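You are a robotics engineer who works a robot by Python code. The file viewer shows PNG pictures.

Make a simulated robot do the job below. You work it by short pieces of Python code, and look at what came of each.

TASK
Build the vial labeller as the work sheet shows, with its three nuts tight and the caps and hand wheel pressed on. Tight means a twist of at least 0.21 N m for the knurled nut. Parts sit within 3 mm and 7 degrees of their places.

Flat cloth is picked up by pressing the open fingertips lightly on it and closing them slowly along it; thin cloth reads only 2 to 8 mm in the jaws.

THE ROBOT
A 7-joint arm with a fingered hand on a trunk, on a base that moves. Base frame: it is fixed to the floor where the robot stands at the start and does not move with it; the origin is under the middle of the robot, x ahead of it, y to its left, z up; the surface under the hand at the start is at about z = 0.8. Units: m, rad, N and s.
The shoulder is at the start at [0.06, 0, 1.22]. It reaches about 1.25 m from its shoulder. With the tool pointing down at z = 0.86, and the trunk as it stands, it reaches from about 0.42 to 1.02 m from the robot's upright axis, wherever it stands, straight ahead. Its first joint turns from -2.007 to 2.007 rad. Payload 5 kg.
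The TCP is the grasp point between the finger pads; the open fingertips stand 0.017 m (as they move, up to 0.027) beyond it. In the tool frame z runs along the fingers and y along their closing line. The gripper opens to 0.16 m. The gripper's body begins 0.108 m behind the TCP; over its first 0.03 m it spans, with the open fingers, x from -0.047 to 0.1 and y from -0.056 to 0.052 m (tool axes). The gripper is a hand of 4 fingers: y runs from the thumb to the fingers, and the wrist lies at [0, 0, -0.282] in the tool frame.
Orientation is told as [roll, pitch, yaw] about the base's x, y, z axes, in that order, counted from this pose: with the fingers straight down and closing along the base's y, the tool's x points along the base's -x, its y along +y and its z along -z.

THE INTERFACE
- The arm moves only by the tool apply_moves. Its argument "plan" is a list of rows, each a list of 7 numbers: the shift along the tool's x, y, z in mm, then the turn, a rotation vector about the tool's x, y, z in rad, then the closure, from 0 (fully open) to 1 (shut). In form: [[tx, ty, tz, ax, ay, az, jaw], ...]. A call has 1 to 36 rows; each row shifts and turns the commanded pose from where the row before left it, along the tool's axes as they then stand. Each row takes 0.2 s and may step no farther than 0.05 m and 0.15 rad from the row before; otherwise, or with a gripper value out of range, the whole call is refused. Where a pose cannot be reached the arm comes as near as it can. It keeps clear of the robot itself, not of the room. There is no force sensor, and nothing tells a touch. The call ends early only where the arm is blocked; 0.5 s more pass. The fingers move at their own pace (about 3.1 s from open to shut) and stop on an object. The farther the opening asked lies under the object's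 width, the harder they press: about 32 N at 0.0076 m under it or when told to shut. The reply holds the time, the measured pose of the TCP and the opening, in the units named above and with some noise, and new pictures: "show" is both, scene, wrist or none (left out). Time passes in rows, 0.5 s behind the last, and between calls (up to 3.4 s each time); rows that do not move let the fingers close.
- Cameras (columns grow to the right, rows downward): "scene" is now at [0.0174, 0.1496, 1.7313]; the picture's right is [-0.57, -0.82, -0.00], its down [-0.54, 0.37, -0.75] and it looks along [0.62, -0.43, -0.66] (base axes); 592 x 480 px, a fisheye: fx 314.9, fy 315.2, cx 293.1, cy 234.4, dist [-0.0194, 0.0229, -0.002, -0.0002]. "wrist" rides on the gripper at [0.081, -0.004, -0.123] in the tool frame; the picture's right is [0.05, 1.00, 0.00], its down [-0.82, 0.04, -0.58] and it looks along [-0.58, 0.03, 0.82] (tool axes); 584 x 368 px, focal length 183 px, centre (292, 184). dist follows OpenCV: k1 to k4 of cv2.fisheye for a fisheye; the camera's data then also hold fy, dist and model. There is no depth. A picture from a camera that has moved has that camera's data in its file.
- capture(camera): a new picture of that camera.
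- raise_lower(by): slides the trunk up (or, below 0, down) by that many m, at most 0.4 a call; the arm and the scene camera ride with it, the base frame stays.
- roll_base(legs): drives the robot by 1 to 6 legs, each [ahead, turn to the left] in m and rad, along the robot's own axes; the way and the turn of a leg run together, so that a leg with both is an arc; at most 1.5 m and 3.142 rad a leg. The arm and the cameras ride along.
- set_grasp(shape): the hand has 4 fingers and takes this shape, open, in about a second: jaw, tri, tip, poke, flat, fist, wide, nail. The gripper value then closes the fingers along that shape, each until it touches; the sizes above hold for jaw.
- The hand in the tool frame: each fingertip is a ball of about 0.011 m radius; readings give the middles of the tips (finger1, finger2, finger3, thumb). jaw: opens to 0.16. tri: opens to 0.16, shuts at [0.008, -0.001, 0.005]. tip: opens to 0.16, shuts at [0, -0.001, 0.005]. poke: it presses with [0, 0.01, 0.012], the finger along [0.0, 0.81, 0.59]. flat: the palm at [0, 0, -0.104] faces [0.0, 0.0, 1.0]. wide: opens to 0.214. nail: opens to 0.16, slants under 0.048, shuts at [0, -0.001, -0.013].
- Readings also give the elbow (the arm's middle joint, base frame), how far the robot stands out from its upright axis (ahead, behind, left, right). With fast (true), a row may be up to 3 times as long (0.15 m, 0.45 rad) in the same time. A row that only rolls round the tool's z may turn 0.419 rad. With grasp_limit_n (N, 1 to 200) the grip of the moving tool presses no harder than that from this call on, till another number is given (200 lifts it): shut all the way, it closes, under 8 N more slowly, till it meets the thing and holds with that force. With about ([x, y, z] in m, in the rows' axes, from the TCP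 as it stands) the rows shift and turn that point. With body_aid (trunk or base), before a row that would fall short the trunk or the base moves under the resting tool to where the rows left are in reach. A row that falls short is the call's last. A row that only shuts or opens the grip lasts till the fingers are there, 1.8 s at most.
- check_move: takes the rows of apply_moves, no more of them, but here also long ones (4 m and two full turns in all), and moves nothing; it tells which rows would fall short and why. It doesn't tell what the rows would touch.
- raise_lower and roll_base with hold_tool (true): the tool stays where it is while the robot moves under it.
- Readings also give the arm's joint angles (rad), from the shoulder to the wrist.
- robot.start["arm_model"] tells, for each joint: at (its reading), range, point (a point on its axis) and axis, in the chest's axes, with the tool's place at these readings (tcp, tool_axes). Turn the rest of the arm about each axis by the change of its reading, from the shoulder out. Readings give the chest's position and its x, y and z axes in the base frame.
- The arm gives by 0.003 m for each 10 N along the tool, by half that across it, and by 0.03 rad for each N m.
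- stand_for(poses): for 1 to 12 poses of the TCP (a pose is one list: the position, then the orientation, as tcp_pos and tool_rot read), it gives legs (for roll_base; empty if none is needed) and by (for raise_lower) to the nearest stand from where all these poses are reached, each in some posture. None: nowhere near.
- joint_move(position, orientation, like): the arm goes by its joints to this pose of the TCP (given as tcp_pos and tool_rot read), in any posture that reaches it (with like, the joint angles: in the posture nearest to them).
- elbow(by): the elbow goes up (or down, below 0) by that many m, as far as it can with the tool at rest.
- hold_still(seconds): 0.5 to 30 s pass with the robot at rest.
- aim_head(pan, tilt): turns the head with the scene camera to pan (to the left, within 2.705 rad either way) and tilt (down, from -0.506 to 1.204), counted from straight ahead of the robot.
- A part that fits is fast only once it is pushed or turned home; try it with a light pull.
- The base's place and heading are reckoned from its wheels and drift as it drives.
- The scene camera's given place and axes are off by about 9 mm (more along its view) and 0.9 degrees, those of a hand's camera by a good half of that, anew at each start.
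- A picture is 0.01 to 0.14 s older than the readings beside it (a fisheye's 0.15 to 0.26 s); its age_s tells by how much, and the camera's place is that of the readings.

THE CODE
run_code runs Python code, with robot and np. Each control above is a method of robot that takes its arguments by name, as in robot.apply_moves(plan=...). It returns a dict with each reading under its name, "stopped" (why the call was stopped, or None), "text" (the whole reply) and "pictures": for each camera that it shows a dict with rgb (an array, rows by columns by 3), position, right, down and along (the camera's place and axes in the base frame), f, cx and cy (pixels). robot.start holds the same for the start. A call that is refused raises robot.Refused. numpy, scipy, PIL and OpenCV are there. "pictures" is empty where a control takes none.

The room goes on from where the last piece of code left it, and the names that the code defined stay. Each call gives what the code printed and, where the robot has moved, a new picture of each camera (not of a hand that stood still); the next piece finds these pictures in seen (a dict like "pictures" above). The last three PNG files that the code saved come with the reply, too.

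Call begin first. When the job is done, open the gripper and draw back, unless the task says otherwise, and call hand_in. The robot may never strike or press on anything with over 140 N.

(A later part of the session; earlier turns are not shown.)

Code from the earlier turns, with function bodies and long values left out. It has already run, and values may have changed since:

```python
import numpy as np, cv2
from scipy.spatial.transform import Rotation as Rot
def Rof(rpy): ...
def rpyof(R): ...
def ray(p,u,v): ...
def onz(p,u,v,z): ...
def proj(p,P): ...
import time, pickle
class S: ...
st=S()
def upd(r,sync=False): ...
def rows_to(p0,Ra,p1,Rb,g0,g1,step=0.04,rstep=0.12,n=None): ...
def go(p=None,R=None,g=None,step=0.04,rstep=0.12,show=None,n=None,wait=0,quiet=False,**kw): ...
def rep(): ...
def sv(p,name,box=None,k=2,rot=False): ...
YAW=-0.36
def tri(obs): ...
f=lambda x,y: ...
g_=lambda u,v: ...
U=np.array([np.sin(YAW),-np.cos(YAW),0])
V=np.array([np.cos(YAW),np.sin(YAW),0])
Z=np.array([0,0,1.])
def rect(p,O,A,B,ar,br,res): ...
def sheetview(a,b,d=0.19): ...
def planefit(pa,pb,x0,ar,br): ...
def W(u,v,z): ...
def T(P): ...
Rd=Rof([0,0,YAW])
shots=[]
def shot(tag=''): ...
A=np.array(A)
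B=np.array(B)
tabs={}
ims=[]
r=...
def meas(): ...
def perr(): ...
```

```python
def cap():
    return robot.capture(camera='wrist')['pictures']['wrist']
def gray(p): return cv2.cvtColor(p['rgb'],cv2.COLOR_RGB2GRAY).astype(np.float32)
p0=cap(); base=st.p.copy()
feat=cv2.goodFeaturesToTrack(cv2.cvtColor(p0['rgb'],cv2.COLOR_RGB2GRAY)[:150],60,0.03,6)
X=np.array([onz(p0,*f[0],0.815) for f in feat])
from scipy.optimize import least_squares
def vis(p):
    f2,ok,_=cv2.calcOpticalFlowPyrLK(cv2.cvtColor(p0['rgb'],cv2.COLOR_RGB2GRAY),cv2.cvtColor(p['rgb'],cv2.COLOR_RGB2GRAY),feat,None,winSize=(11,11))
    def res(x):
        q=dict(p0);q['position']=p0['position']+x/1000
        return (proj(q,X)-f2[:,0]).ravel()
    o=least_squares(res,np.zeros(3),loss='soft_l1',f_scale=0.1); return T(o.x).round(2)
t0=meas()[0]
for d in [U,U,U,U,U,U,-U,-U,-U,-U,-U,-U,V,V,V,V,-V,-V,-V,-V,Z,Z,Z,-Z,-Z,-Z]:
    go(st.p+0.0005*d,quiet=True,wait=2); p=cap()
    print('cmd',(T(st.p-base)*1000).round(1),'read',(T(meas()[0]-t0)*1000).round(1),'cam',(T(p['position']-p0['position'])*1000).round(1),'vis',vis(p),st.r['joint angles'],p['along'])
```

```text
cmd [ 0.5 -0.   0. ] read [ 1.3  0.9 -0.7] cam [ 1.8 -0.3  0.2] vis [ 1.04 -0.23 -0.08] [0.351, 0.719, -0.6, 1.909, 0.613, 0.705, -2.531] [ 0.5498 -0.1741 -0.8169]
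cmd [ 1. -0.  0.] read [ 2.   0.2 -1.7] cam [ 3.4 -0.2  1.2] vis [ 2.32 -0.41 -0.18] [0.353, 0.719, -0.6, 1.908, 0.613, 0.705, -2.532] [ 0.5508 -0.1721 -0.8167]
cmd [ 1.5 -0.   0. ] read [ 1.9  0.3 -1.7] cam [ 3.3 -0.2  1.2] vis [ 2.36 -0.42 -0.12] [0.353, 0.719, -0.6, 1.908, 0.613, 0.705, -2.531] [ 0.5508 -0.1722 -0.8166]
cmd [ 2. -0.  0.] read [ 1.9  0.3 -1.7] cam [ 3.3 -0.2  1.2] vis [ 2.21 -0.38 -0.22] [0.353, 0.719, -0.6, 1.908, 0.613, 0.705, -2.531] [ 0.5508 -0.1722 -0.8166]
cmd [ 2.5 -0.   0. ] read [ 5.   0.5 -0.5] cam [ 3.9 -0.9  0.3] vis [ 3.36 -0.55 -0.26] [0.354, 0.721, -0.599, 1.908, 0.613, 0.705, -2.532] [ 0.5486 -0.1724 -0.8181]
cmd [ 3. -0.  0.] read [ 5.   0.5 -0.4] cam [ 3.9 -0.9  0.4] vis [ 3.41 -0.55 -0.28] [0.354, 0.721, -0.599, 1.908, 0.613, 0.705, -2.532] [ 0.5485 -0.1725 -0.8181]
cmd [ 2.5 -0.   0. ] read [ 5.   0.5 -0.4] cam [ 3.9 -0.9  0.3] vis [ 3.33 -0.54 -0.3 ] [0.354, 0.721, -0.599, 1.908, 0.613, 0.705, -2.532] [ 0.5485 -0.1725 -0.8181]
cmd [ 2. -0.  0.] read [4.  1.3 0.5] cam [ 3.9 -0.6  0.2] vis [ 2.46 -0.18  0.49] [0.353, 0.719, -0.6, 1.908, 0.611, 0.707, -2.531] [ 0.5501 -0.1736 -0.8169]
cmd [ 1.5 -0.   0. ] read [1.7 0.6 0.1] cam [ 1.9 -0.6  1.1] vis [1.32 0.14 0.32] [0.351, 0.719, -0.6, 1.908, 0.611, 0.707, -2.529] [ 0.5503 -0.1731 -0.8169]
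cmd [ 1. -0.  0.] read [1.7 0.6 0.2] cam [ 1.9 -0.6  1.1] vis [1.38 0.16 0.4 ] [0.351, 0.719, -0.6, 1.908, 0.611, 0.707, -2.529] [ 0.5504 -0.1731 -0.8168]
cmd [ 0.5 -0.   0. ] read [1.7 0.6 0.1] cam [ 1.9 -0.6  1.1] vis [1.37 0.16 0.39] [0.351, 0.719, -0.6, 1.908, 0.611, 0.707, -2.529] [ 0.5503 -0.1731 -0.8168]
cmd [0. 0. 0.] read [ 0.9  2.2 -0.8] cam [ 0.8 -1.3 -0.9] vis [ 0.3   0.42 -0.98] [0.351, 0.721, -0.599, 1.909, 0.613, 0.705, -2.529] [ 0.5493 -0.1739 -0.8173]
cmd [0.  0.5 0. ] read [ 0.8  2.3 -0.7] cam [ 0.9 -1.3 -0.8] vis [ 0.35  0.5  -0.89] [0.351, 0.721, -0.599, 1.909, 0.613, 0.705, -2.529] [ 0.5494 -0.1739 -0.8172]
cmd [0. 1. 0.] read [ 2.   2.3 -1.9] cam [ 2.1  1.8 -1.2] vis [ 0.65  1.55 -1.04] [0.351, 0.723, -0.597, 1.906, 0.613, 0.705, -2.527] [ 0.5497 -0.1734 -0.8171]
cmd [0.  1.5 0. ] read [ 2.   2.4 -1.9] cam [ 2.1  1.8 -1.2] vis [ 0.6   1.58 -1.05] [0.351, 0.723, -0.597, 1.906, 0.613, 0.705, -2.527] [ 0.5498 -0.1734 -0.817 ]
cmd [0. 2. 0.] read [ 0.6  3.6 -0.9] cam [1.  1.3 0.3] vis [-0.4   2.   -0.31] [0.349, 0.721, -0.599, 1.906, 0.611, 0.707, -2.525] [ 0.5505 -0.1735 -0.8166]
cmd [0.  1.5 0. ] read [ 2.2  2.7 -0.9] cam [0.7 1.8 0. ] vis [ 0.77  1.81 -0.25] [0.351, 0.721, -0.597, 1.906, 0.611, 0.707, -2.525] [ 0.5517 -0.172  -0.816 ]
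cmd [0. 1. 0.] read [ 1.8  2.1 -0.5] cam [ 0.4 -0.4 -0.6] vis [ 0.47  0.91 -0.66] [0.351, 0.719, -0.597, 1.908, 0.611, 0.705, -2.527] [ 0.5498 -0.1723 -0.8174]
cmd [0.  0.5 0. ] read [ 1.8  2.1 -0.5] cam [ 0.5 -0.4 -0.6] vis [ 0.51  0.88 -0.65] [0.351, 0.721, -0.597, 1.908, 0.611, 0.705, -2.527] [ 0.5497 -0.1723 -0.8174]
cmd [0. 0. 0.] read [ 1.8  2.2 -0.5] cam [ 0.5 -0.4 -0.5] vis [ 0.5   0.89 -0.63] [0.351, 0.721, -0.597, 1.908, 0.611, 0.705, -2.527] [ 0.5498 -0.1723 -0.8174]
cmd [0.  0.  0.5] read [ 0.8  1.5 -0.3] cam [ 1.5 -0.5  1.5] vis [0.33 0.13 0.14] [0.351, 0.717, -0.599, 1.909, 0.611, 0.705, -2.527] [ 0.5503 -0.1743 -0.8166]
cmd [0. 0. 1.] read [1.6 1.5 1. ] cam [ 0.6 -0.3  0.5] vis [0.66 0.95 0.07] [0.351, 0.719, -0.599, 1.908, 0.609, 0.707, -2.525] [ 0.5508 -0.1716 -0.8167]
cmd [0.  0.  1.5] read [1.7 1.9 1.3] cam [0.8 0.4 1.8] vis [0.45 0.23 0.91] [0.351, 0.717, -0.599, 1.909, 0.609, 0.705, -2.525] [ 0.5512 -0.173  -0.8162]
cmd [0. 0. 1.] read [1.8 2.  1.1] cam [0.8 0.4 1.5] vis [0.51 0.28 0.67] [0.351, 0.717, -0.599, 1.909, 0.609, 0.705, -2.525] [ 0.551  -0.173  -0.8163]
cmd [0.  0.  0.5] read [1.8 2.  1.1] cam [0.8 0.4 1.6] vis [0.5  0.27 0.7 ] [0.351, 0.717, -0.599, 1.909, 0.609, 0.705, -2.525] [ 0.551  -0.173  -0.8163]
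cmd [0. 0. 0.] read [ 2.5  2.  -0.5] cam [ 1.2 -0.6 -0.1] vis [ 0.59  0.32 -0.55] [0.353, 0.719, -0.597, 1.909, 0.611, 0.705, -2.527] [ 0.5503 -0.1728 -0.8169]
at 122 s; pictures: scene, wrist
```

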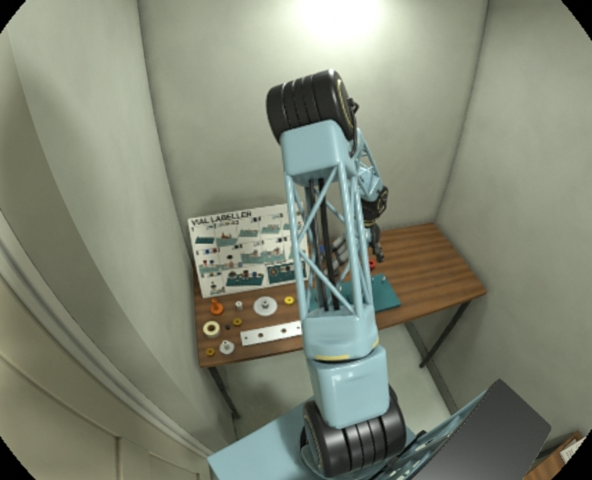

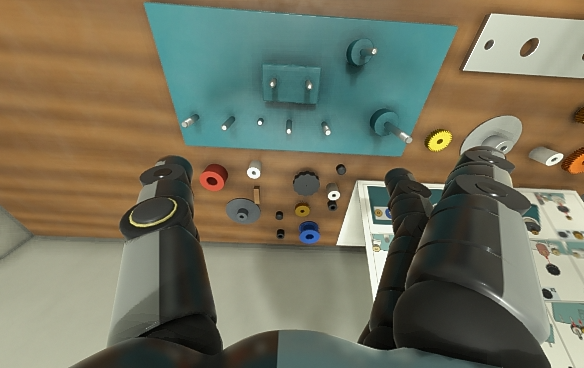

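```python
def RY(a,pitch=0,roll=0):
    # yaw relative to table (deg), pitch about tool y (deg)
    return Rof([0,0,YAW+np.radians(a)])@Rot.from_euler('yx',[pitch,roll],degrees=True).as_matrix()
st.yaw=0
def yawto(a,p=None,pitch=0,roll=0,**kw):
    # unwrap in steps
    p=st.p.copy() if p is None else np.array(p); p0=st.p.copy(); a0=st.yaw
    n=max(1,int(np.ceil(abs(a-a0)/150)))
    for i in range(1,n+1):
        r=go(p0+(p-p0)*i/n,RY(a0+(a-a0)*i/n,pitch,roll),quiet=True,**kw)
        if r['stopped']: break
    st.yaw=a; return r
def shot(tag=''):
    p=cap(); p['tag']=tag; p['cmd']=(st.p.copy(),st.R.copy()); p['read']=meas(); p['joints']=st.r['joint angles']; p['shape']=st.r.get('shape'); p['gap']=st.r['finger_gap']; p['tips']=st.r['fingertips']
    shots.append(p); return p
shots=[]
for a,u,v,z,pt in [(0,.25,.62,.93,0),(0,.15,.62,.93,0),(0,.35,.62,.93,0),(0,.25,.55,.93,0),(0,.25,.68,.92,0),(0,.25,.6,1.0,0),(-45,.25,.6,.93,0),(-90,.25,.6,.93,0),(-90,.16,.58,.93,0),(-90,.36,.6,.92,0),(-135,.25,.58,.93,0),(-180,.25,.56,.93,0),(-180,.15,.55,.93,0),(-180,.35,.58,.92,0),(-225,.25,.56,.93,0),(-270,.25,.58,.93,0),(-270,.15,.58,.93,0),(-270,.35,.6,.92,0)]:
    r=yawto(a,W(u,v,z),pt,wait=3); p=shot('cal'); print(a,u,v,z,perr(),r['joint angles'])
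    if r['stopped']: break
def mont(ims,name,cols=3,k=1):
    ims=[i['rgb'] if isinstance(i,dict) else i for i in ims]
    while len(ims)%cols: ims.append(np.zeros_like(ims[0]))
    sv(np.vstack([np.hstack(ims[i:i+cols]) for i in range(0,len(ims),cols)]),name,k=k)
mont([p['rgb'][:250] for p in shots],'a.png',3,0.9)
```

```text
0 0.25 0.62 0.93 (array([0.25, 1.07, 0.8 ]), array([2.9, 2.1, 1. ])) [0.382, 0.759, -0.555, 1.906, 0.635, 0.66, -2.543]
0 0.15 0.62 0.93 (array([0.82, 0.4 , 1.8 ]), array([2.2, 0.2, 1. ])) [0.222, 0.714, -0.548, 2.005, 0.648, 0.602, -2.423]
0 0.35 0.62 0.93 (array([ 0.71, -1.83,  1.8 ]), array([4.8, 1.4, 1. ])) [0.532, 0.822, -0.565, 1.772, 0.625, 0.737, -2.644]
0 0.25 0.55 0.93 (array([ 0.04, -1.03,  1.4 ]), array([2.2, 0.2, 1. ])) [0.428, 0.677, -0.534, 2.077, 0.649, 0.557, -2.644]
0 0.25 0.68 0.92 (array([ 2.34, -0.02,  0.5 ]), array([2.9, 2.1, 1. ])) [0.37, 0.846, -0.557, 1.754, 0.637, 0.733, -2.477]
0 0.25 0.6 1.0 (array([ 0.07, -2.29,  0.3 ]), array([2.2, 0.2, 1. ])) [0.328, 0.637, -0.637, 1.953, 0.559, 0.735, -2.51]
-45 0.25 0.6 0.93 (array([ 1.52, -2.17,  2.2 ]), array([ 1.3, -0.5, -4.6])) [0.265, 0.798, -0.724, 1.963, 0.826, 0.703, -1.932]
-90 0.25 0.6 0.93 (array([ 1.17, -1.24,  1.8 ]), array([2. , 2.5, 2.8])) [0.159, 0.885, -0.885, 1.958, 0.979, 0.806, -1.26]
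-90 0.16 0.58 0.93 (array([ 1.33, -1.16,  1.6 ]), array([0.1, 3.2, 4.8])) [-0.009, 0.824, -0.888, 2.098, 1.012, 0.737, -1.203]
-90 0.36 0.6 0.92 (array([-0.33, -2.5 , -1.  ]), array([2. , 2.5, 4.8])) [0.354, 0.97, -0.876, 1.806, 0.977, 0.871, -1.358]
-135 0.25 0.58 0.93 (array([ 1.58, -1.06,  2.5 ]), array([-3.6,  0.6, -0.8])) [0.077, 0.949, -1.016, 2.009, 1.108, 0.88, -0.586]
-180 0.25 0.56 0.93 (array([-0.64, -1.56,  0.  ]), array([-3.2,  0.1, -3.6])) [0.017, 1.028, -1.122, 2.054, 1.216, 0.965, 0.101]
-180 0.15 0.55 0.93 (array([ 0.03, -0.74,  1.6 ]), array([-2.8,  1.1, -0.6])) [-0.19, 0.977, -1.131, 2.18, 1.241, 0.915, 0.192]
-180 0.35 0.58 0.92 (array([ 2.13, -1.36,  0.  ]), array([-0.2,  2.2, -0.6])) [0.22, 1.105, -1.098, 1.864, 1.197, 1.025, 0.068]
-225 0.25 0.56 0.93 (array([ 1.55, -0.84, -0.7 ]), array([ 1.3,  9.3, -2.2])) [-0.023, 1.112, -1.204, 2.051, 1.281, 1.059, 0.853]
-270 0.25 0.58 0.93 (array([ 1.43, -1.23, -0.2 ]), array([ 0.7,  1.9, -3.8])) [-0.044, 1.183, -1.257, 2.005, 1.319, 1.138, 1.662]
-270 0.15 0.58 0.93 (array([ 1.04, -1.08,  0.5 ]), array([-1.2,  2.6, -3.8])) [-0.251, 1.161, -1.267, 2.107, 1.339, 1.115, 1.768]
-270 0.35 0.6 0.92 (array([-0.71, -3.3 ,  1.1 ]), array([ 0.7,  1.9, -3.8])) [0.155, 1.243, -1.237, 1.824, 1.311, 1.18, 1.632]
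at 153 s; pictures: scene, wrist, a.png
```

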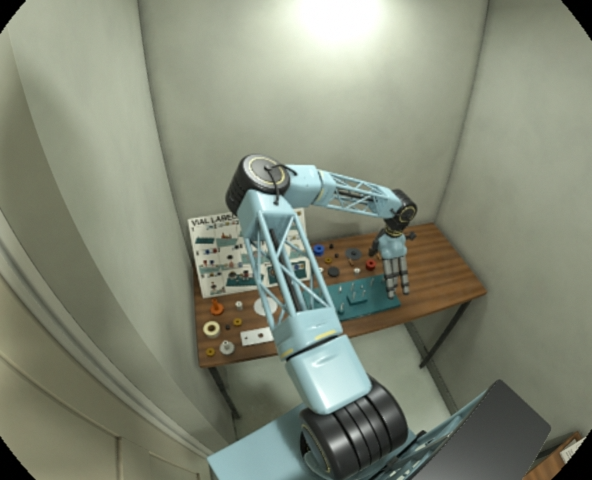

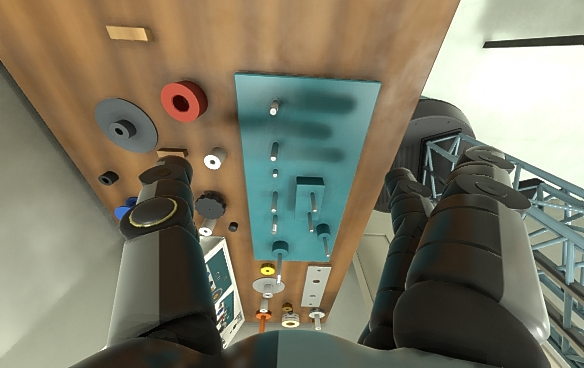

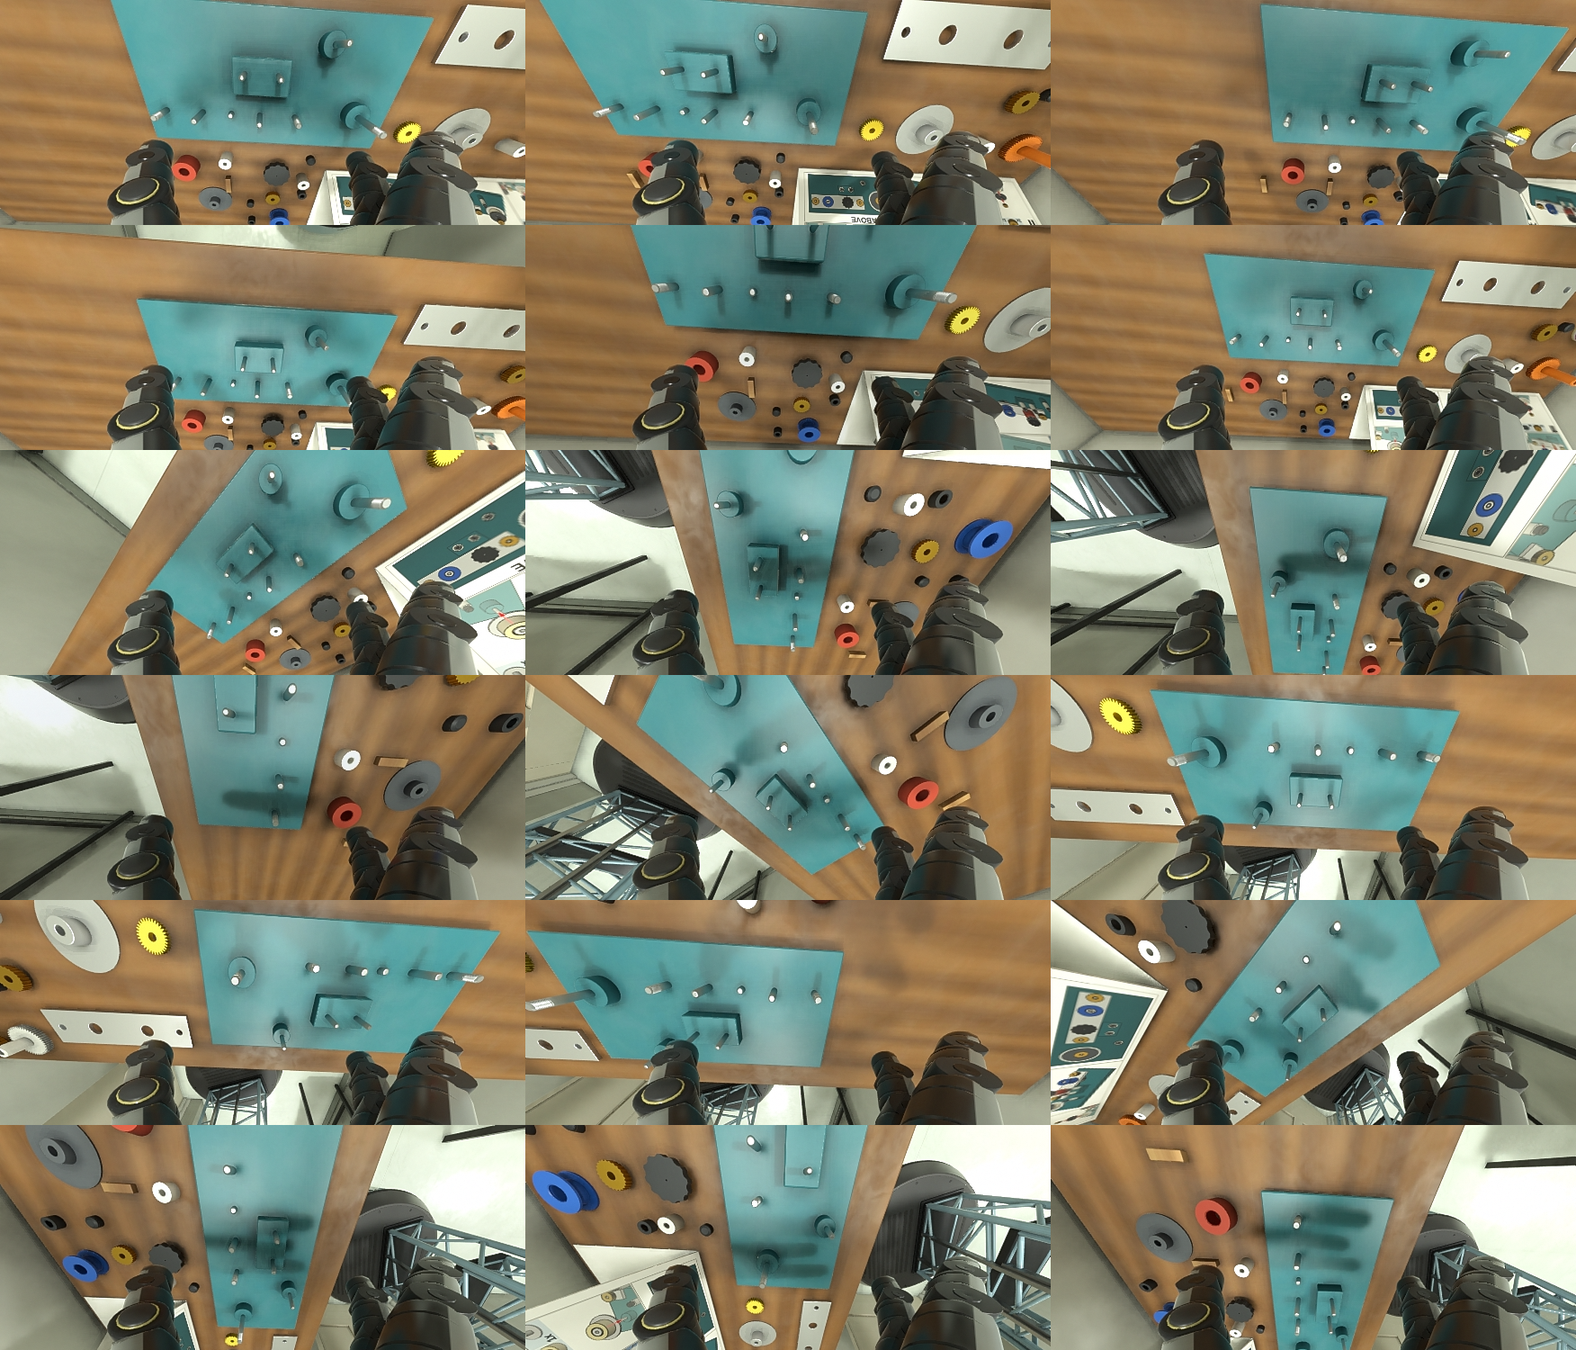

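```python
pickle.dump(shots,open('shots.pkl','wb'))
sv(shots[0],'a.png',box=(110,0,500,180),k=4)
sv(shots[12],'b.png',box=(200,0,584,190),k=4)
```

```text
at 153 s; pictures: a.png, b.png
```

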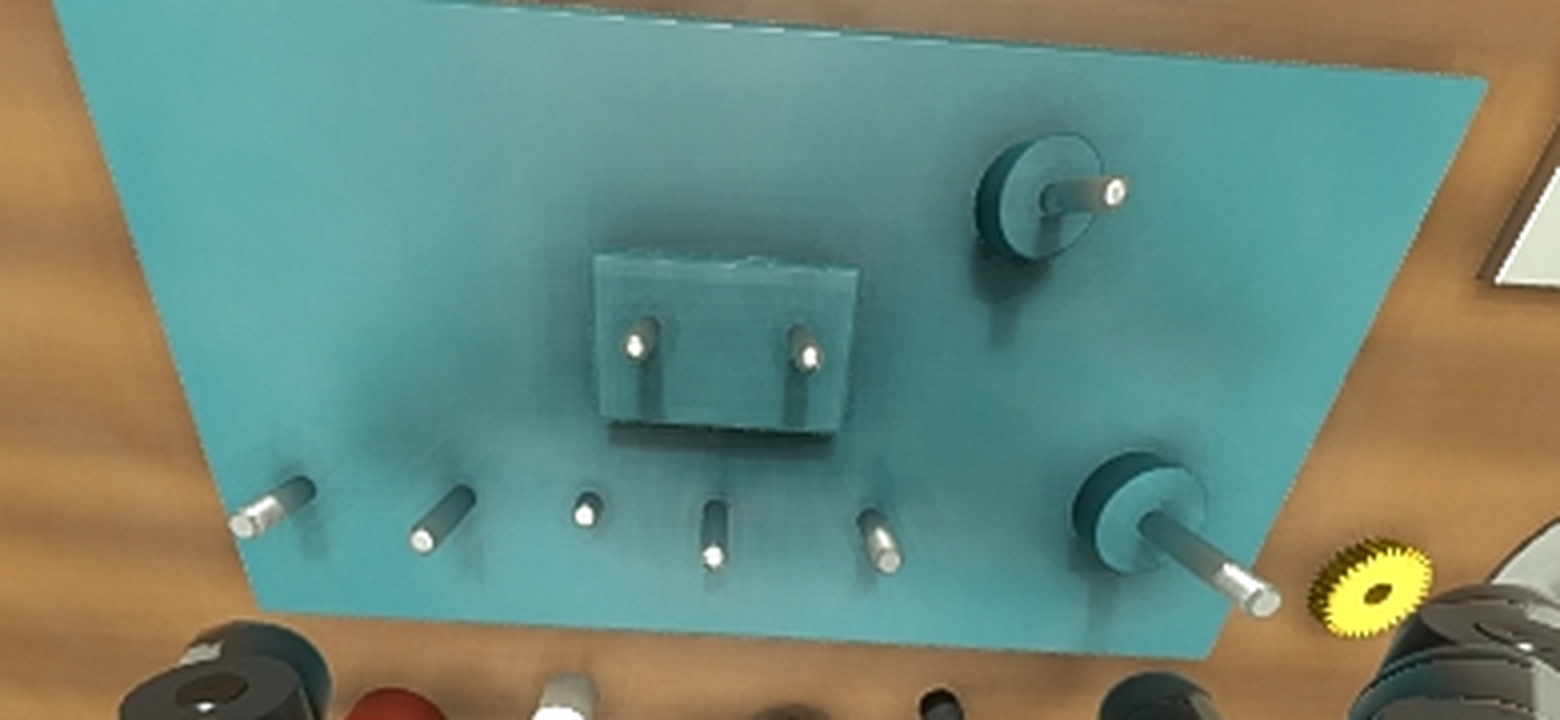

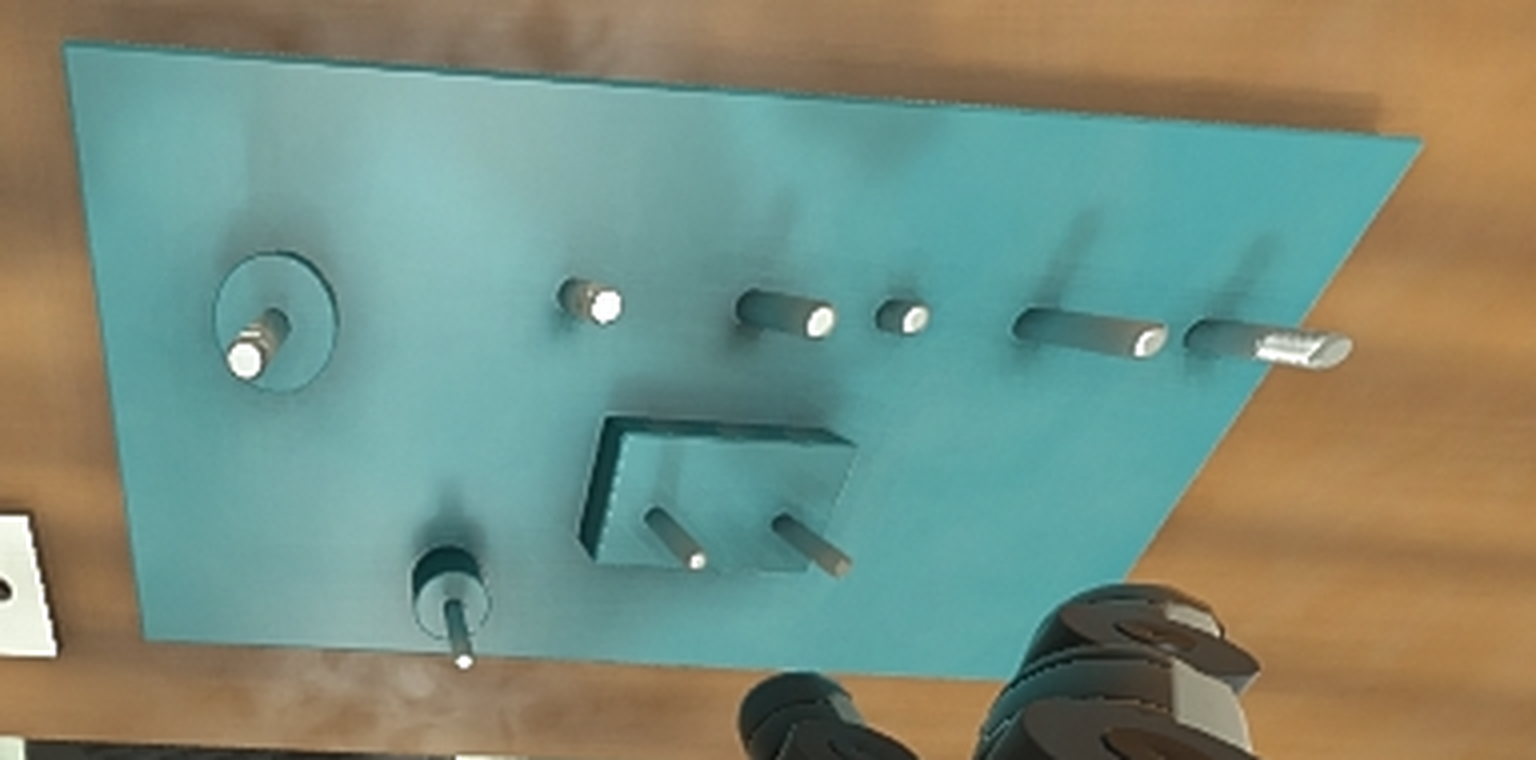

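```python
lib=r'''
import numpy as np, cv2
from scipy.spatial.transform import Rotation as Rot
from scipy.ndimage import map_coordinates
class Cam:
    def __init__(s,C,R,K,rgb=None,mask=None):
        s.C=np.array(C,float);s.R=np.array(R,float);s.K=K;s.rgb=rgb;s.mask=mask;s._im=None
    def moved(s,d):
        c=Cam(s.C+d[:3],Rot.from_rotvec(np.array(d[3:6])/1000).as_matrix()@s.R,s.K,s.rgb,s.mask);c._im=s._im;return c
    def proj(s,P):
        q=(np.atleast_2d(P)-s.C)@s.R; z=np.maximum(q[:,2],1e-3)
        x=q[:,0]/z;y=q[:,1]/z
        if len(s.K)>3:
            k=1+s.K[3]*np.minimum(x*x+y*y,4);x=x*k;y=y*k
        return np.stack([s.K[1]+s.K[0]*x,s.K[2]+s.K[0]*y],1)
    def ray(s,u,v):
        x=(u-s.K[1])/s.K[0];y=(v-s.K[2])/s.K[0]
        if len(s.K)>3:
            x0,y0=x,y
            for _ in range(5):
                k=1+s.K[3]*(x*x+y*y);x=x0/k;y=y0/k
        d=s.R@np.array([x,y,1]);return d/np.linalg.norm(d)
    def onz(s,u,v,z):
        d=s.ray(u,v);return s.C+d*(z-s.C[2])/d[2]
    def im(s):
        if s._im is None: s._im=cv2.GaussianBlur(s.rgb.astype(np.float32),(0,0),0.6)
        return s._im
def triang(obs):
    A=np.zeros((3,3));b=np.zeros(3)
    for c,u,v in obs:
        d=c.ray(u,v);M=np.eye(3)-np.outer(d,d);A+=M;b+=M@c.C
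    return np.linalg.solve(A,b)
class Obj:
    # secs: ('cyl',r,z0,z1,flags[,x,y]) flags t,b,s ; ('hole',r,z[,x,y]) ; ('box',x0,x1,y0,y1,z0,z1,flags) flags t (top edges) o (outline) a(all)
    def __init__(s,name,secs,chan=None,parent=None,**p):
        s.name=name;s.secs=secs;s.p=dict(x=0.,y=0.,z=0.,tx=0.,ty=0.,yaw=0.);s.p.update(p);s.chan=chan;s.parent=parent
    def copy(s,name=None,**p):
        o=Obj(name or s.name,s.secs,s.chan,s.parent,**s.p);o.p.update(p);return o
    def v(s,a):
        if isinstance(a,str): return s.p[a] if a in s.p else eval(a,{},s.p)
        return a
    def pose(s):
        p=s.p;R=Rot.from_rotvec([p['tx']/1000,p['ty']/1000,0]).as_matrix() if p['tx'] or p['ty'] else np.eye(3)
        if p['yaw']:
            c,n=np.cos(p['yaw']/1000),np.sin(p['yaw']/1000);R=R@np.array([[c,-n,0],[n,c,0],[0,0,1]])
        t=np.array([p['x'],p['y'],p['z']])
        if s.parent is not None:
            Rp,tp=s.parent.pose();return Rp@R,Rp@t+tp
        return R,t
    def at(s,q):
        R,t=s.pose();return R@np.array([s.v(a) for a in q],float)+t
    def pts(s,C,key,t,pose=None):
        R,o=pose or s.pose();i,k=key[0],key[1];sec=s.secs[i];v=s.v
        if sec[0]=='box':
            x0,x1,y0,y1,z0,z1=[v(a) for a in sec[1:7]];cs=np.array([[x0,y0],[x1,y0],[x1,y1],[x0,y1]]);j=key[2]
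            if k=='v': a=np.r_[cs[j],z0];b=np.r_[cs[j],z1]
            else:
                z=z1 if k=='t' else z0;a=np.r_[cs[j],z];b=np.r_[cs[(j+1)%4],z]
            P=a+np.outer(t,b-a);Tn=np.tile((b-a)/np.linalg.norm(b-a),(len(t),1))
        else:
            n=3 if sec[0]=='hole' else 5
            c=np.array([v(sec[n]),v(sec[n+1]),0.]) if len(sec)>n else np.zeros(3);r=v(sec[1])
            if k=='s':
                q=R.T@(C-o)-c;d=np.hypot(q[0],q[1]);a=np.arctan2(q[1],q[0])+key[2]*np.arccos(min(1,r/max(d,1e-6)))
                z=v(sec[2])+(v(sec[3])-v(sec[2]))*t
                P=c+np.stack([r*np.cos(a)+0*z,r*np.sin(a)+0*z,z],1);Tn=np.tile([0,0,1.],(len(t),1))
            else:
                z=v(sec[3]) if k=='t' else v(sec[2])
                P=c+np.stack([r*np.cos(t),r*np.sin(t),z+0*t],1);Tn=np.stack([-np.sin(t),np.cos(t),0*t],1)
        return P@R.T+o,Tn@R.T
    def keys(s,cam,dens=1.5):
        R,o=s.pose();q=R.T@(cam.C-o);out=[];v=s.v
        px=cam.K[0]/max(np.linalg.norm(cam.C-o)*0.8,50)
        for i,sec in enumerate(s.secs):
            if sec[0]=='box':
                x0,x1,y0,y1,z0,z1=[v(a) for a in sec[1:7]];fl=sec[7];fr=[q[1]<y0,q[0]>x1,q[1]>y1,q[0]<x0]
                for j in range(4):
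                    L=(x1-x0) if j%2==0 else (y1-y0);t=np.linspace(0.03,0.97,max(4,int(L*px/dens/2)))
                    if 'a' in fl or 't' in fl or ('o' in fl and not fr[j]): out.append(((i,'t',j),t))
                    if fr[j] and ('a' in fl or 'o' in fl): out.append(((i,'b',j),t))
            elif sec[0]=='hole':
                out.append(((i,'h'),np.linspace(0,2*np.pi,max(10,int(6.28*v(sec[1])*px/dens)),endpoint=False)))
            else:
                c=np.array([v(sec[5]),v(sec[6]),0.]) if len(sec)>5 else np.zeros(3);qq=q-c
                r=v(sec[1]);fl=sec[4];d=np.hypot(qq[0],qq[1]);a0=np.arctan2(qq[1],qq[0]);n=max(10,int(6.28*r*px/dens))
                h=np.arccos(min(1,r/max(d,1e-6)))
                if 't' in fl: out.append(((i,'t'),np.linspace(0,2*np.pi,n,endpoint=False)))
                if 'f' in fl: out.append(((i,'t'),np.linspace(a0+h,a0+2*np.pi-h,max(5,int(n*(1-h/np.pi))))))
                if d>r*1.05:
                    if 'b' in fl: out.append(((i,'b'),np.linspace(a0-h,a0+h,max(4,int(n*h/np.pi)))))
                    if 's' in fl:
                        L=(v(sec[3])-v(sec[2]))*px*d/np.linalg.norm(qq)
                        if L>2:
                            t=np.linspace(0.1,0.9,max(2,int(L/dens)))
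                            out+=[((i,'s',1),t),((i,'s',-1),t)]
        return out
    def hides(s,C,P,m=0.35):
        R,o=s.pose();c=R.T@(C-o);Q=(P-o)@R;D=Q-c;hid=np.zeros(len(P),bool);v=s.v
        D=np.where(np.abs(D)<1e-9,1e-9,D)
        holes=[h for h in s.secs if h[0]=='hole']
        for sec in s.secs:
            if sec[0]=='hole': continue
            if sec[0]=='box':
                x0,x1,y0,y1,z0,z1=[v(a) for a in sec[1:7]]
                ta=(np.array([x0,y0,z0])+m-c)/D;tb=(np.array([x1,y1,z1])-m-c)/D
                t0=np.minimum(ta,tb).max(1);t1=np.maximum(ta,tb).min(1)
            else:
                cc=c-(np.array([v(sec[5]),v(sec[6]),0.]) if len(sec)>5 else 0);r=v(sec[1])-m
                a=D[:,0]**2+D[:,1]**2;b=D[:,:2]@cc[:2];disc=b*b-a*(cc[:2]@cc[:2]-r*r);sq=np.sqrt(np.maximum(disc,0))
                za=(v(sec[2])+m-c[2])/D[:,2];zb=(v(sec[3])-m-c[2])/D[:,2]
                t0=np.maximum((-b-sq)/a,np.minimum(za,zb));t1=np.where(disc>0,np.minimum((-b+sq)/a,np.maximum(za,zb)),-1)
            hid|=(t0<t1)&(t0<1)&(t1>0)
        return hid
def samples(cam,objs,occ=None,dens=1.5):
    out=[];occ=objs if occ is None else occ;allP=[]
    for o in objs:
        for key,t in o.keys(cam,dens):
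            P,Tn=o.pts(cam.C,key,t);uv=cam.proj(P);H,Wd=cam.rgb.shape[:2]
            ok=(((P-cam.C)@cam.R[:,2])>20)&(uv[:,0]>3)&(uv[:,0]<Wd-4)&(uv[:,1]>3)&(uv[:,1]<H-4)
            if cam.mask is not None: ok[ok]&=~cam.mask[uv[ok,1].round().astype(int),uv[ok,0].round().astype(int)]
            if not ok.any(): continue
            d=cam.proj(P+Tn*0.1)-uv;d/=np.linalg.norm(d,axis=1,keepdims=True)+1e-12
            out.append(dict(o=o,key=key,t=t[ok],uv=uv[ok],n=np.stack([d[ok,1],-d[ok,0]],1)));allP.append(P[ok])
    if not out: return out
    P=np.vstack(allP);own=np.concatenate([[id(e['o'])]*len(e['t']) for e in out]);hid=np.zeros(len(P),bool)
    for o in occ: hid|=o.hides(cam.C,P)
    i=0;res=[]
    for e in out:
        k=~hid[i:i+len(e['t'])];i+=len(e['t'])
        if k.any():
            for a in('t','uv','n'): e[a]=e[a][k]
            res.append(e)
    return res
def search(cam,sm,w,thr=6):
    im=cam.im();ss=np.arange(-w-1,w+1.01,0.25);res=[]
    for e in sm:
        xy=(e['uv'][:,None,:]+ss[None,:,None]*e['n'][:,None,:]).astype(np.float32)
        pr=cv2.remap(im,xy[...,0],xy[...,1],cv2.INTER_CUBIC,borderMode=cv2.BORDER_REPLICATE)
        g=pr[:,4:]-pr[:,:-4];s2=ss[2:-2]
        ch=e['o'].chan
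        mag=np.linalg.norm(g,axis=2)/1.7 if ch is None else np.abs(g@np.array(ch,np.float32))
        pk=(mag[:,1:-1]>=mag[:,:-2])&(mag[:,1:-1]>=mag[:,2:])
        sc=np.where(pk,np.sqrt(mag[:,1:-1])*np.exp(-0.5*(s2[1:-1]/(w*0.8))**2),0);j=sc.argmax(1)+1;ar=np.arange(len(j))
        a,b,c=mag[ar,j-1],mag[ar,j],mag[ar,j+1];off=s2[j]+0.25*np.clip(0.5*(a-c)/(a-2*b+c-1e-9),-1,1)
        k=(sc.max(1)>0)&(b>thr)
        if k.any(): res.append(dict(o=e['o'],key=e['key'],t=e['t'][k],n=e['n'][k],m=(e['uv']+off[:,None]*e['n'])[k],w=np.minimum(1,b[k]/25)))
    return res
def pts3(cam,ms):
    ps={};out=[]
    for e in ms:
        o=e['o']
        if id(o) not in ps: ps[id(o)]=o.pose()
        out.append(o.pts(cam.C,e['key'],e['t'],ps[id(o)])[0])
    return np.vstack(out)
def dep(o,q):
    while o is not None:
        if o is q: return True
        o=o.parent
    return False
def fit(cams,objs,free,occ=None,ws=(4,2.5,1.5,1.5),psig=None,prior=None,fs=0.3,dens=1.5,base=None,verbose=False):
    # free: list of (obj,param,sigma); psig: 6 sigmas (mm, mrad) of camera pose change, or None for fixed cameras
    x0=np.array([o.p[k] for o,k,_ in free],float);sg=np.array([s for _,_,s in free],float);nf=len(free);nc=len(cams)
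    D=np.zeros((nc,6)) if base is None else base.copy();N=nf+(6*nc if psig is not None else 0);SN=0.4
    for w in ws:
        MS=[]
        for c,d in zip(cams,D):
            cc=c.moved(d);c.im();cc._im=c._im;MS.append(search(cc,samples(cc,objs,occ,dens),w))
        for it in range(2):
            H=np.zeros((N,N));g=np.zeros(N);allr=[]
            for ci,(c,ms) in enumerate(zip(cams,MS)):
                if not ms: continue
                cc=c.moved(D[ci]);n=np.vstack([e['n'] for e in ms]);m=np.vstack([e['m'] for e in ms]);wt=np.concatenate([e['w'] for e in ms])
                P=pts3(cc,ms);r=((cc.proj(P)-m)*n).sum(1);J=np.zeros((len(r),N));ix=np.cumsum([0]+[len(e['t']) for e in ms])
                for j,(o,k,_) in enumerate(free):
                    sel=[i for i,e in enumerate(ms) if dep(e['o'],o)]
                    if not sel: continue
                    rows=np.concatenate([np.arange(ix[i],ix[i+1]) for i in sel]);o.p[k]+=0.01
                    J[rows,j]=(((cc.proj(pts3(cc,[ms[i] for i in sel]))-m[rows])*n[rows]).sum(1)-r[rows])/0.01;o.p[k]-=0.01
                if psig is not None:
                    for j in range(6):
                        d=D[ci].copy();d[j]+=0.01;J[:,nf+6*ci+j]=(((c.moved(d).proj(P)-m)*n).sum(1)-r)/0.01
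                f_=max(fs,w/4) if w>2 else fs
                ww=wt/(1+(r/f_)**2)/SN**2;H+=J.T@(J*ww[:,None]);g+=J.T@(r*ww);allr.append(r)
            x=np.array([o.p[k] for o,k,_ in free],float)
            H[:nf,:nf]+=np.diag(1/sg**2);g[:nf]+=(x-x0)/sg**2
            if psig is not None:
                s6=np.tile(psig,nc).astype(float);H[nf:,nf:]+=np.diag(1/s6**2);g[nf:]+=D.ravel()/s6**2
            dx=-np.linalg.solve(H,g)
            for j,(o,k,_) in enumerate(free): o.p[k]=float(o.p[k]+dx[j])
            if psig is not None: D+=dx[nf:].reshape(nc,6)
        r=np.concatenate(allr) if allr else np.zeros(1)
        if verbose: print('w',w,'n',len(r),'med',np.median(np.abs(r)).round(3))
    return dict(D=D,sd=np.sqrt(np.diag(np.linalg.inv(H))),n=len(r),med=float(np.median(np.abs(r))),MS=MS,cams=[c.moved(d) for c,d in zip(cams,D)])
def draw(cam,objs,box=None,k=4,occ=None,col=(255,0,255),dens=2.5):
    H,Wd=cam.rgb.shape[:2];box=box or (0,0,Wd,H);box=[int(b) for b in box]
    M=np.array([[k,0,(0.5-box[0])*k-0.5],[0,k,(0.5-box[1])*k-0.5]],float)
    im=cv2.warpAffine(cam.rgb,M,(int((box[2]-box[0])*k),int((box[3]-box[1])*k)),flags=cv2.INTER_CUBIC)
    for e in samples(cam,objs,occ,dens):
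        for u,v in e['uv']:
            cv2.circle(im,(int(((u-box[0]+.5)*k-.5)*16),int(((v-box[1]+.5)*k-.5)*16)),16,col,-1,cv2.LINE_AA,4)
    return im
'''
open('vis.py','w').write(lib); exec(lib)
TB=np.stack([U,V,Z])  # world->table
K0=[182.9,291.5,183.5]
def rawcam(p,K=None):
    R=np.stack([p['right'],p['down'],p['along']],1); R=Rot.from_matrix(R).as_matrix()
    return Cam(TB@p['position']*1000,TB@R,K or K0,p['rgb'])
c0,c1=rawcam(shots[0]),rawcam(shots[12])
fa=lambda x,y:(110+x/4-.5,y/4-.5); fb=lambda x,y:(200+x/4-.5,y/4-.5)
L=dict(reel=((1265,601),(245,360)),sL=((887,559),(605,306)),pO=((713,556),(820,320)),pY=((585,514),(914,319)),pW=((421,541),(1150,340)),sR=((243,524),(1332,351)),r1=((1115,190),(464,661)),r2=((810,355),(697,560)),r3=((635,345),(842,566)),cFL=((1207,660),(65,45)),cFR=((260,610),(1423,143)),cNL=((1489,82),(145,639)),bFL=((843,432),(622,432)),bFR=((600,420),(856,445)),bNL=((860,268),(596,562)),reelb=((1152,522),(275,322)),r1b=((1052,198),(455,605)))
for k,(a,b) in L.items(): print(k,triang([(c0,*fa(*a)),(c1,*fb(*b))]).round(1))
```

```text
reel [124.1 607.4 891.3]
sL [206.2 617.6 849.3]
pO [257.1 617.6 854.1]
pY [297.8 617.1 826.3]
pW [339.  617.4 854.4]
sR [390.2 616.9 850.2]
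r1 [180.2 530.5 871.9]
r2 [237.5 563.1 871.4]
r3 [276.4 563.3 871.2]
cFL [ 74.6 661.8 818.5]
cFR [417.1 661.5 815. ]
cNL [ 72.7 502.3 815.2]
bFL [222.1 586.4 836.2]
bFR [289.9 586.5 836.6]
bNL [223.5 547.7 836. ]
reelb [124.2 608.1 833.8]
r1b [180.6 531.5 837.8]
at 153 s; pictures: none, as the robot has not moved
```

```python
stack=np.array([p['rgb'] for p in shots[:18]]).astype(np.float32)
med=np.median(stack,0); dev=np.median(np.abs(stack-med).max(3),0)
m=((med.max(2)<95)&((med.max(2)-med.min(2))<28)).astype(np.uint8); m[:125]=0
m=cv2.morphologyEx(m,cv2.MORPH_OPEN,np.ones((3,3)))
poly=np.zeros_like(m)
cv2.fillPoly(poly,[np.array([(155,160),(170,151),(190,155),(198,175),(202,240),(226,335),(385,335),(360,335),(366,260),(383,200),(384,168),(405,163),(428,175),(434,205),(455,175),(459,148),(480,141),(508,150),(522,185),(534,205),(535,245),(556,340),(584,367),(60,367),(102,335),(114,215),(135,195),(134,172)])],1)
MASKOPEN=cv2.dilate(poly,np.ones((5,5)))>0
im=med.astype(np.uint8).copy(); im[MASKOPEN]=im[MASKOPEN]//2+np.array([100,0,0],np.uint8); sv(im,'a.png',k=1.5)
GR=[-1,0.5,0.5]
plate=Obj('plate',[('box','x0','x1','y0','y1','zb',0,'o')],chan=GR,x=245.,y=582.,z=815.,x0=-171.5,x1=171.5,y0=-80.,y1=80.,zb=-15.)
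def pin(name,u,v,top,r,z0=0): return Obj(name,[('cyl','r',z0,'h','sfb')],parent=plate,x=u-245,y=v-582,h=top-815-1,r=r)
pins=dict(reel=pin('reel',124.1,607.7,891,4,20),sL=pin('sL',206.2,617.4,850,4),pO=pin('pO',257.1,617.4,854,4),pY=pin('pY',297.8,617.4,826.3,4),pW=pin('pW',339,617.4,854,4),sR=pin('sR',390.2,617.4,850,4),r1=pin('r1',180.3,531,871.5,3,22),r2=pin('r2',237.5,563.2,871.5,3,22),r3=pin('r3',276.4,563.2,871.5,3,22))
block=Obj('block',[('box','x0','x1','y0','y1',0,'h','t')],parent=plate,x0=-22.5,x1=45.,y0=-34.5,y1=4.5,h=21.5)
bossR=Obj('bossR',[('cyl','r',0,'h','tsb')],parent=plate,x=-120.9,y=25.7,r=16.,h=20.)
boss1=Obj('boss1',[('cyl','r',0,'h','tsb')],parent=plate,x=-64.7,y=-51,r=12.,h=22.)
BASE=[plate,block,bossR,boss1]+list(pins.values())
cams=[rawcam(p) for p in shots[:18]]
for c in cams: c.mask=MASKOPEN
o=fit(cams,BASE,[],psig=[5,5,5,10,10,10],ws=(7,5,3),verbose=True)
free=[(plate,k,3) for k in('x0','x1','y0','y1','zb')]+[(p,k,3) for p in pins.values() for k in('x','y','h','r')]+[(block,k,3) for k in('x0','x1','y0','y1','h')]+[(b,k,3) for b in(bossR,boss1) for k in('x','y','r','h')]
o=fit(cams,BASE,free,psig=[5,5,5,10,10,10],ws=(3,2,1.5),base=o['D'],verbose=True)
print(o['D'].round(1))
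for b in BASE: print(b.name,{k:round(v,2) for k,v in b.p.items() if v})
sv(draw(o['cams'][0],BASE,(110,0,500,180)),'b.png',k=1)
```

```text
w 7 n 10837 med 0.474
w 5 n 10878 med 0.368
w 3 n 10830 med 0.317
w 3 n 10827 med 0.166
w 2 n 10595 med 0.146
w 1.5 n 10612 med 0.138
[[-0.9 -0.1 -2.  -0.2  0.3  3.2]
 [ 0.1 -0.1 -3.   1.3 -2.5  4. ]
 [ 2.4  0.4 -0.9  0.8 -2.8  3.7]
 [ 0.8 -0.8 -1.   0.2 -0.4  2.9]
 [ 0.4  0.8 -2.1 -1.2 -0.   4.1]
 [ 0.3 -0.4 -1.9 -2.6 -2.2  3.1]
 [ 1.7 -0.1 -2.2  2.2 -0.2  2.9]
 [ 0.3  1.  -2.9 -1.3  1.1  2. ]
 [ 0.6  1.4 -1.8  1.3  1.4  3.6]
 [ 2.8  1.4 -2.4 -4.2  4.4  3.7]
 [ 2.   2.6 -2.1 -3.3  1.   3.5]
 [ 2.5  1.2 -2.1  1.6  1.4  3.9]
 [ 0.6 -0.2 -1.7 -0.7  1.1  2.9]
 [ 3.5  0.2 -2.3  0.6  3.2  3.9]
 [ 3.4 -0.8 -1.4  0.3  2.1  3. ]
 [ 2.   0.1 -1.3  2.1 -0.3  4.3]
 [ 1.8 -0.8 -1.7  0.9 -3.8  3.9]
 [ 2.6  0.6 -1.3  1.7 -2.1  3.2]]
plate {'x': 245.0, 'y': 582.0, 'z': 815.0, 'x0': -172.04, 'x1': 170.01, 'y0': -80.55, 'y1': 80.12, 'zb': -7.55}
block {'x0': -22.0, 'x1': 44.12, 'y0': -33.94, 'y1': 3.81, 'h': 20.95}
bossR {'x': -119.98, 'y': 24.9, 'r': 15.66, 'h': 19.14}
boss1 {'x': -64.53, 'y': -50.65, 'r': 11.55, 'h': 21.95}
reel {'x': -119.98, 'y': 24.94, 'h': 76.07, 'r': 3.91}
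sL {'x': -39.3, 'y': 35.18, 'h': 35.25, 'r': 3.69}
pO {'x': 11.1, 'y': 35.07, 'h': 37.22, 'r': 3.9}
pY {'x': 51.46, 'y': 34.87, 'h': 11.09, 'r': 3.25}
pW {'x': 91.91, 'y': 35.03, 'h': 37.31, 'r': 3.91}
sR {'x': 142.34, 'y': 35.21, 'h': 35.88, 'r': 3.7}
r1 {'x': -64.57, 'y': -50.71, 'h': 55.13, 'r': 2.9}
r2 {'x': -8.04, 'y': -18.46, 'h': 55.06, 'r': 2.84}
r3 {'x': 30.45, 'y': -18.39, 'h': 55.51, 'r': 2.84}
at 153 s; pictures: a.png, b.png
```

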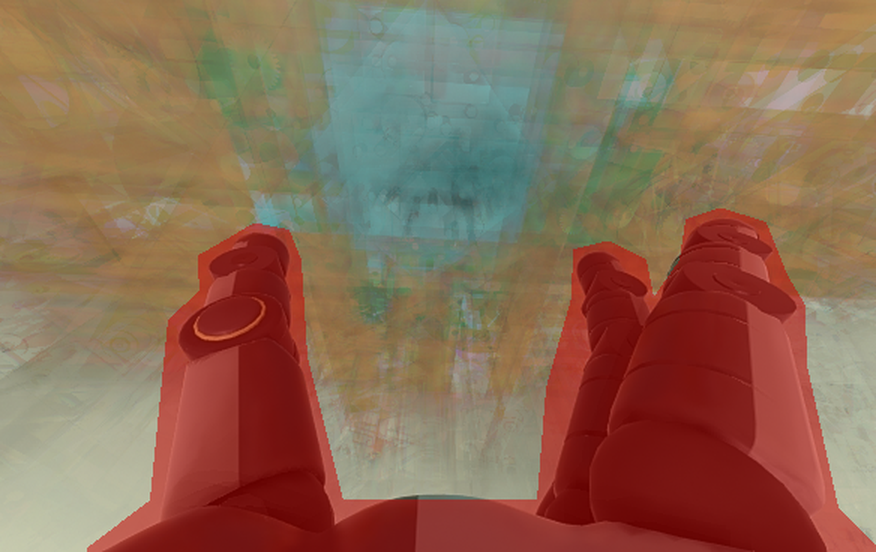

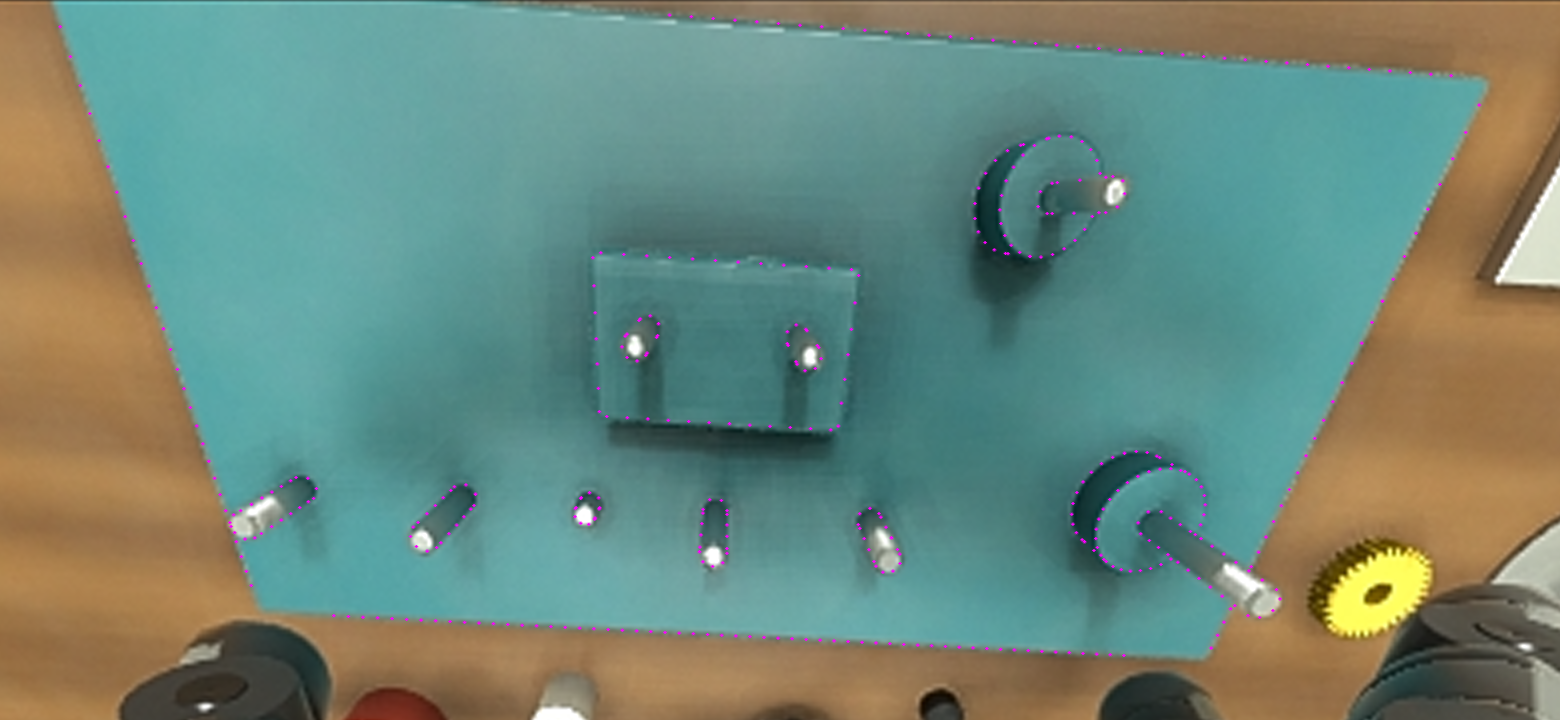

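```python
def toolT(p,which='read'):
    t,R=p[which]; return TB@t*1000,TB@R
# nominal mount from given data
Ms=[];Cs=[]
for p in shots[:18]:
    c=rawcam(p);t,R=toolT(p);Ms.append(R.T@c.R);Cs.append(R.T@(c.C-t))
MR0=Rot.from_matrix(Ms).mean().as_matrix();MC0=np.mean(Cs,0);print(MC0,np.std(Cs,0)/np.sqrt(18),MR0)
def calib(o,ps,fixz=True):
    def res(x,full=False):
        Rg=Rot.from_rotvec(x[3:6]/1000).as_matrix();sc=1+x[6]/1000;c0=np.array([245,582,815.])
        MC=MC0+x[7:10];MR=Rot.from_rotvec(x[10:13]/1000).as_matrix()@MR0;out=[]
        for p,c in zip(ps,o['cams']):
            C=c0+x[:3]+sc*Rg@(c.C-c0);Rc=Rg@c.R;Rt=Rc@MR.T;t=C-Rt@MC
            t1,R1=toolT(p);rc=rawcam(p);R2=rc.R@MR0.T;t2=rc.C-R1@MC0;t3,R3=toolT(p,'cmd')
            e=[t-t1,t-t2,Rot.from_matrix(Rt@R1.T).as_rotvec()*1000,Rot.from_matrix(Rt@R2.T).as_rotvec()*1000,t-t3]
            out.append(np.concatenate(e) if full else np.concatenate([e[0]/.7,e[1]/.7,e[2]/1.5,e[3]/1.5]))
        return np.array(out) if full else np.r_[np.ravel(out),x[7:10]/3,x[10:13]/8]
    s_=least_squares(res,np.zeros(13));return s_.x,np.sqrt(np.diag(np.linalg.inv(s_.jac.T@s_.jac))),res(s_.x,True)
x,sd,e=calib(o,shots[:18]);print(x.round(2));print(sd.round(2));print(e.round(1));print(e.std(0).round(2))
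```

```text
[  81.3739   -4.3217 -122.7996] [0.2045 0.2389 0.197 ] [[ 0.0521 -0.8152 -0.5768]
 [ 0.9986  0.0425  0.0301]
 [-0.     -0.5776  0.8163]]
[-1.77 -0.39  4.44 -0.52 -0.33 -1.99 -9.8  -0.24  1.06 -0.21  1.47  0.69 -1.44]
[0.12 0.12 3.01 0.25 0.25 1.6  1.57 0.16 0.16 2.99 0.25 0.25 1.61]
[[ 0.5 -0.3 -0.1 -1.8  0.1  0.2  2.6 -0.9 -0.4 -0.   1.5 -0.2  0.8  0.7  0.7]
 [ 1.3 -0.5 -0.4  0.2  0.1 -1.1  0.8 -1.1 -0.1  1.5 -1.3  0.6  2.1 -0.1  1.4]
 [ 0.1  0.1 -0.   0.5  0.3  1.2  1.7 -1.1  0.3  1.  -1.7  0.3  0.8 -1.8  1.8]
 [ 0.6 -0.6  0.  -0.3 -0.   1.1  1.2 -0.9  0.5  0.4  0.8 -0.6  0.6 -1.6  1.4]
 [-0.3 -1.   0.8 -0.5  0.1 -0.1  0.1 -0.  -0.1 -1.1  1.1  0.7  2.  -1.   1.3]
 [ 0.5  0.7 -0.  -0.7 -0.1 -0.5  0.7 -0.9 -0.  -2.5 -1.1 -0.3  0.5 -1.6  0.3]
 [-0.6 -0.2 -0.8  0.7 -0.2 -0.1  3.8 -0.3  1.8  3.2  0.  -0.5  0.9 -2.4  1.4]
 [ 0.9  0.5 -0.4 -1.2 -0.2 -1.1  1.5  0.9 -0.6 -0.3  0.  -1.5  2.1 -0.7  1.4]
 [ 0.3  0.2 -0.6 -0.1  0.6 -0.1  3.1  1.8 -1.9  2.2  0.4  0.1  1.6 -1.   1. ]
 [ 1.4 -0.3  0.4 -0.1 -0.5 -0.7 -1.   4.1 -1.9 -3.2  3.4  0.3  1.  -2.8 -0.6]
 [-0.8  0.3 -0.9 -0.3  1.  -0.2 -2.7  0.6 -0.2 -3.3 -0.9  0.   0.8 -0.8  1.6]
 [ 1.7  0.4  0.7 -0.5  0.5 -0.1 -0.9  1.6  0.7  0.4 -0.4  0.5  1.  -1.1  0.7]
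 [ 0.2  0.   0.3 -1.2 -0.6  0.2 -0.4 -1.3 -1.2 -2.  -0.7 -0.5  0.2 -0.7  1.9]
 [ 0.4 -0.3 -1.  -0.6 -0.7 -0.3  0.8  1.4 -1.3 -0.7  1.4  0.4  2.5 -1.7 -1. ]
 [ 0.4 -0.4  1.   0.3 -0.3  0.4  2.8  1.3  0.3 -1.8  1.3 -0.4  2.  -1.2  0.3]
 [-0.   0.3  0.4 -0.4  0.4  0.6 -2.1 -0.9  0.9  0.1  0.1  0.8  1.4 -0.9  0.2]
 [-0.7  0.1  1.4  0.5 -0.3  0.  -1.7 -1.8  1.3 -1.1 -3.4  0.5  0.3 -1.   1.9]
 [ 0.2  0.2 -0.7 -0.7  0.4  0.7 -2.1 -1.3  1.9 -0.3 -1.7 -0.2 -0.5 -3.1  0.4]]
[0.67 0.42 0.67 0.63 0.44 0.62 1.89 1.49 1.08 1.72 1.5  0.56 0.78 0.89 0.81]
at 153 s; pictures: none, as the robot has not moved
```

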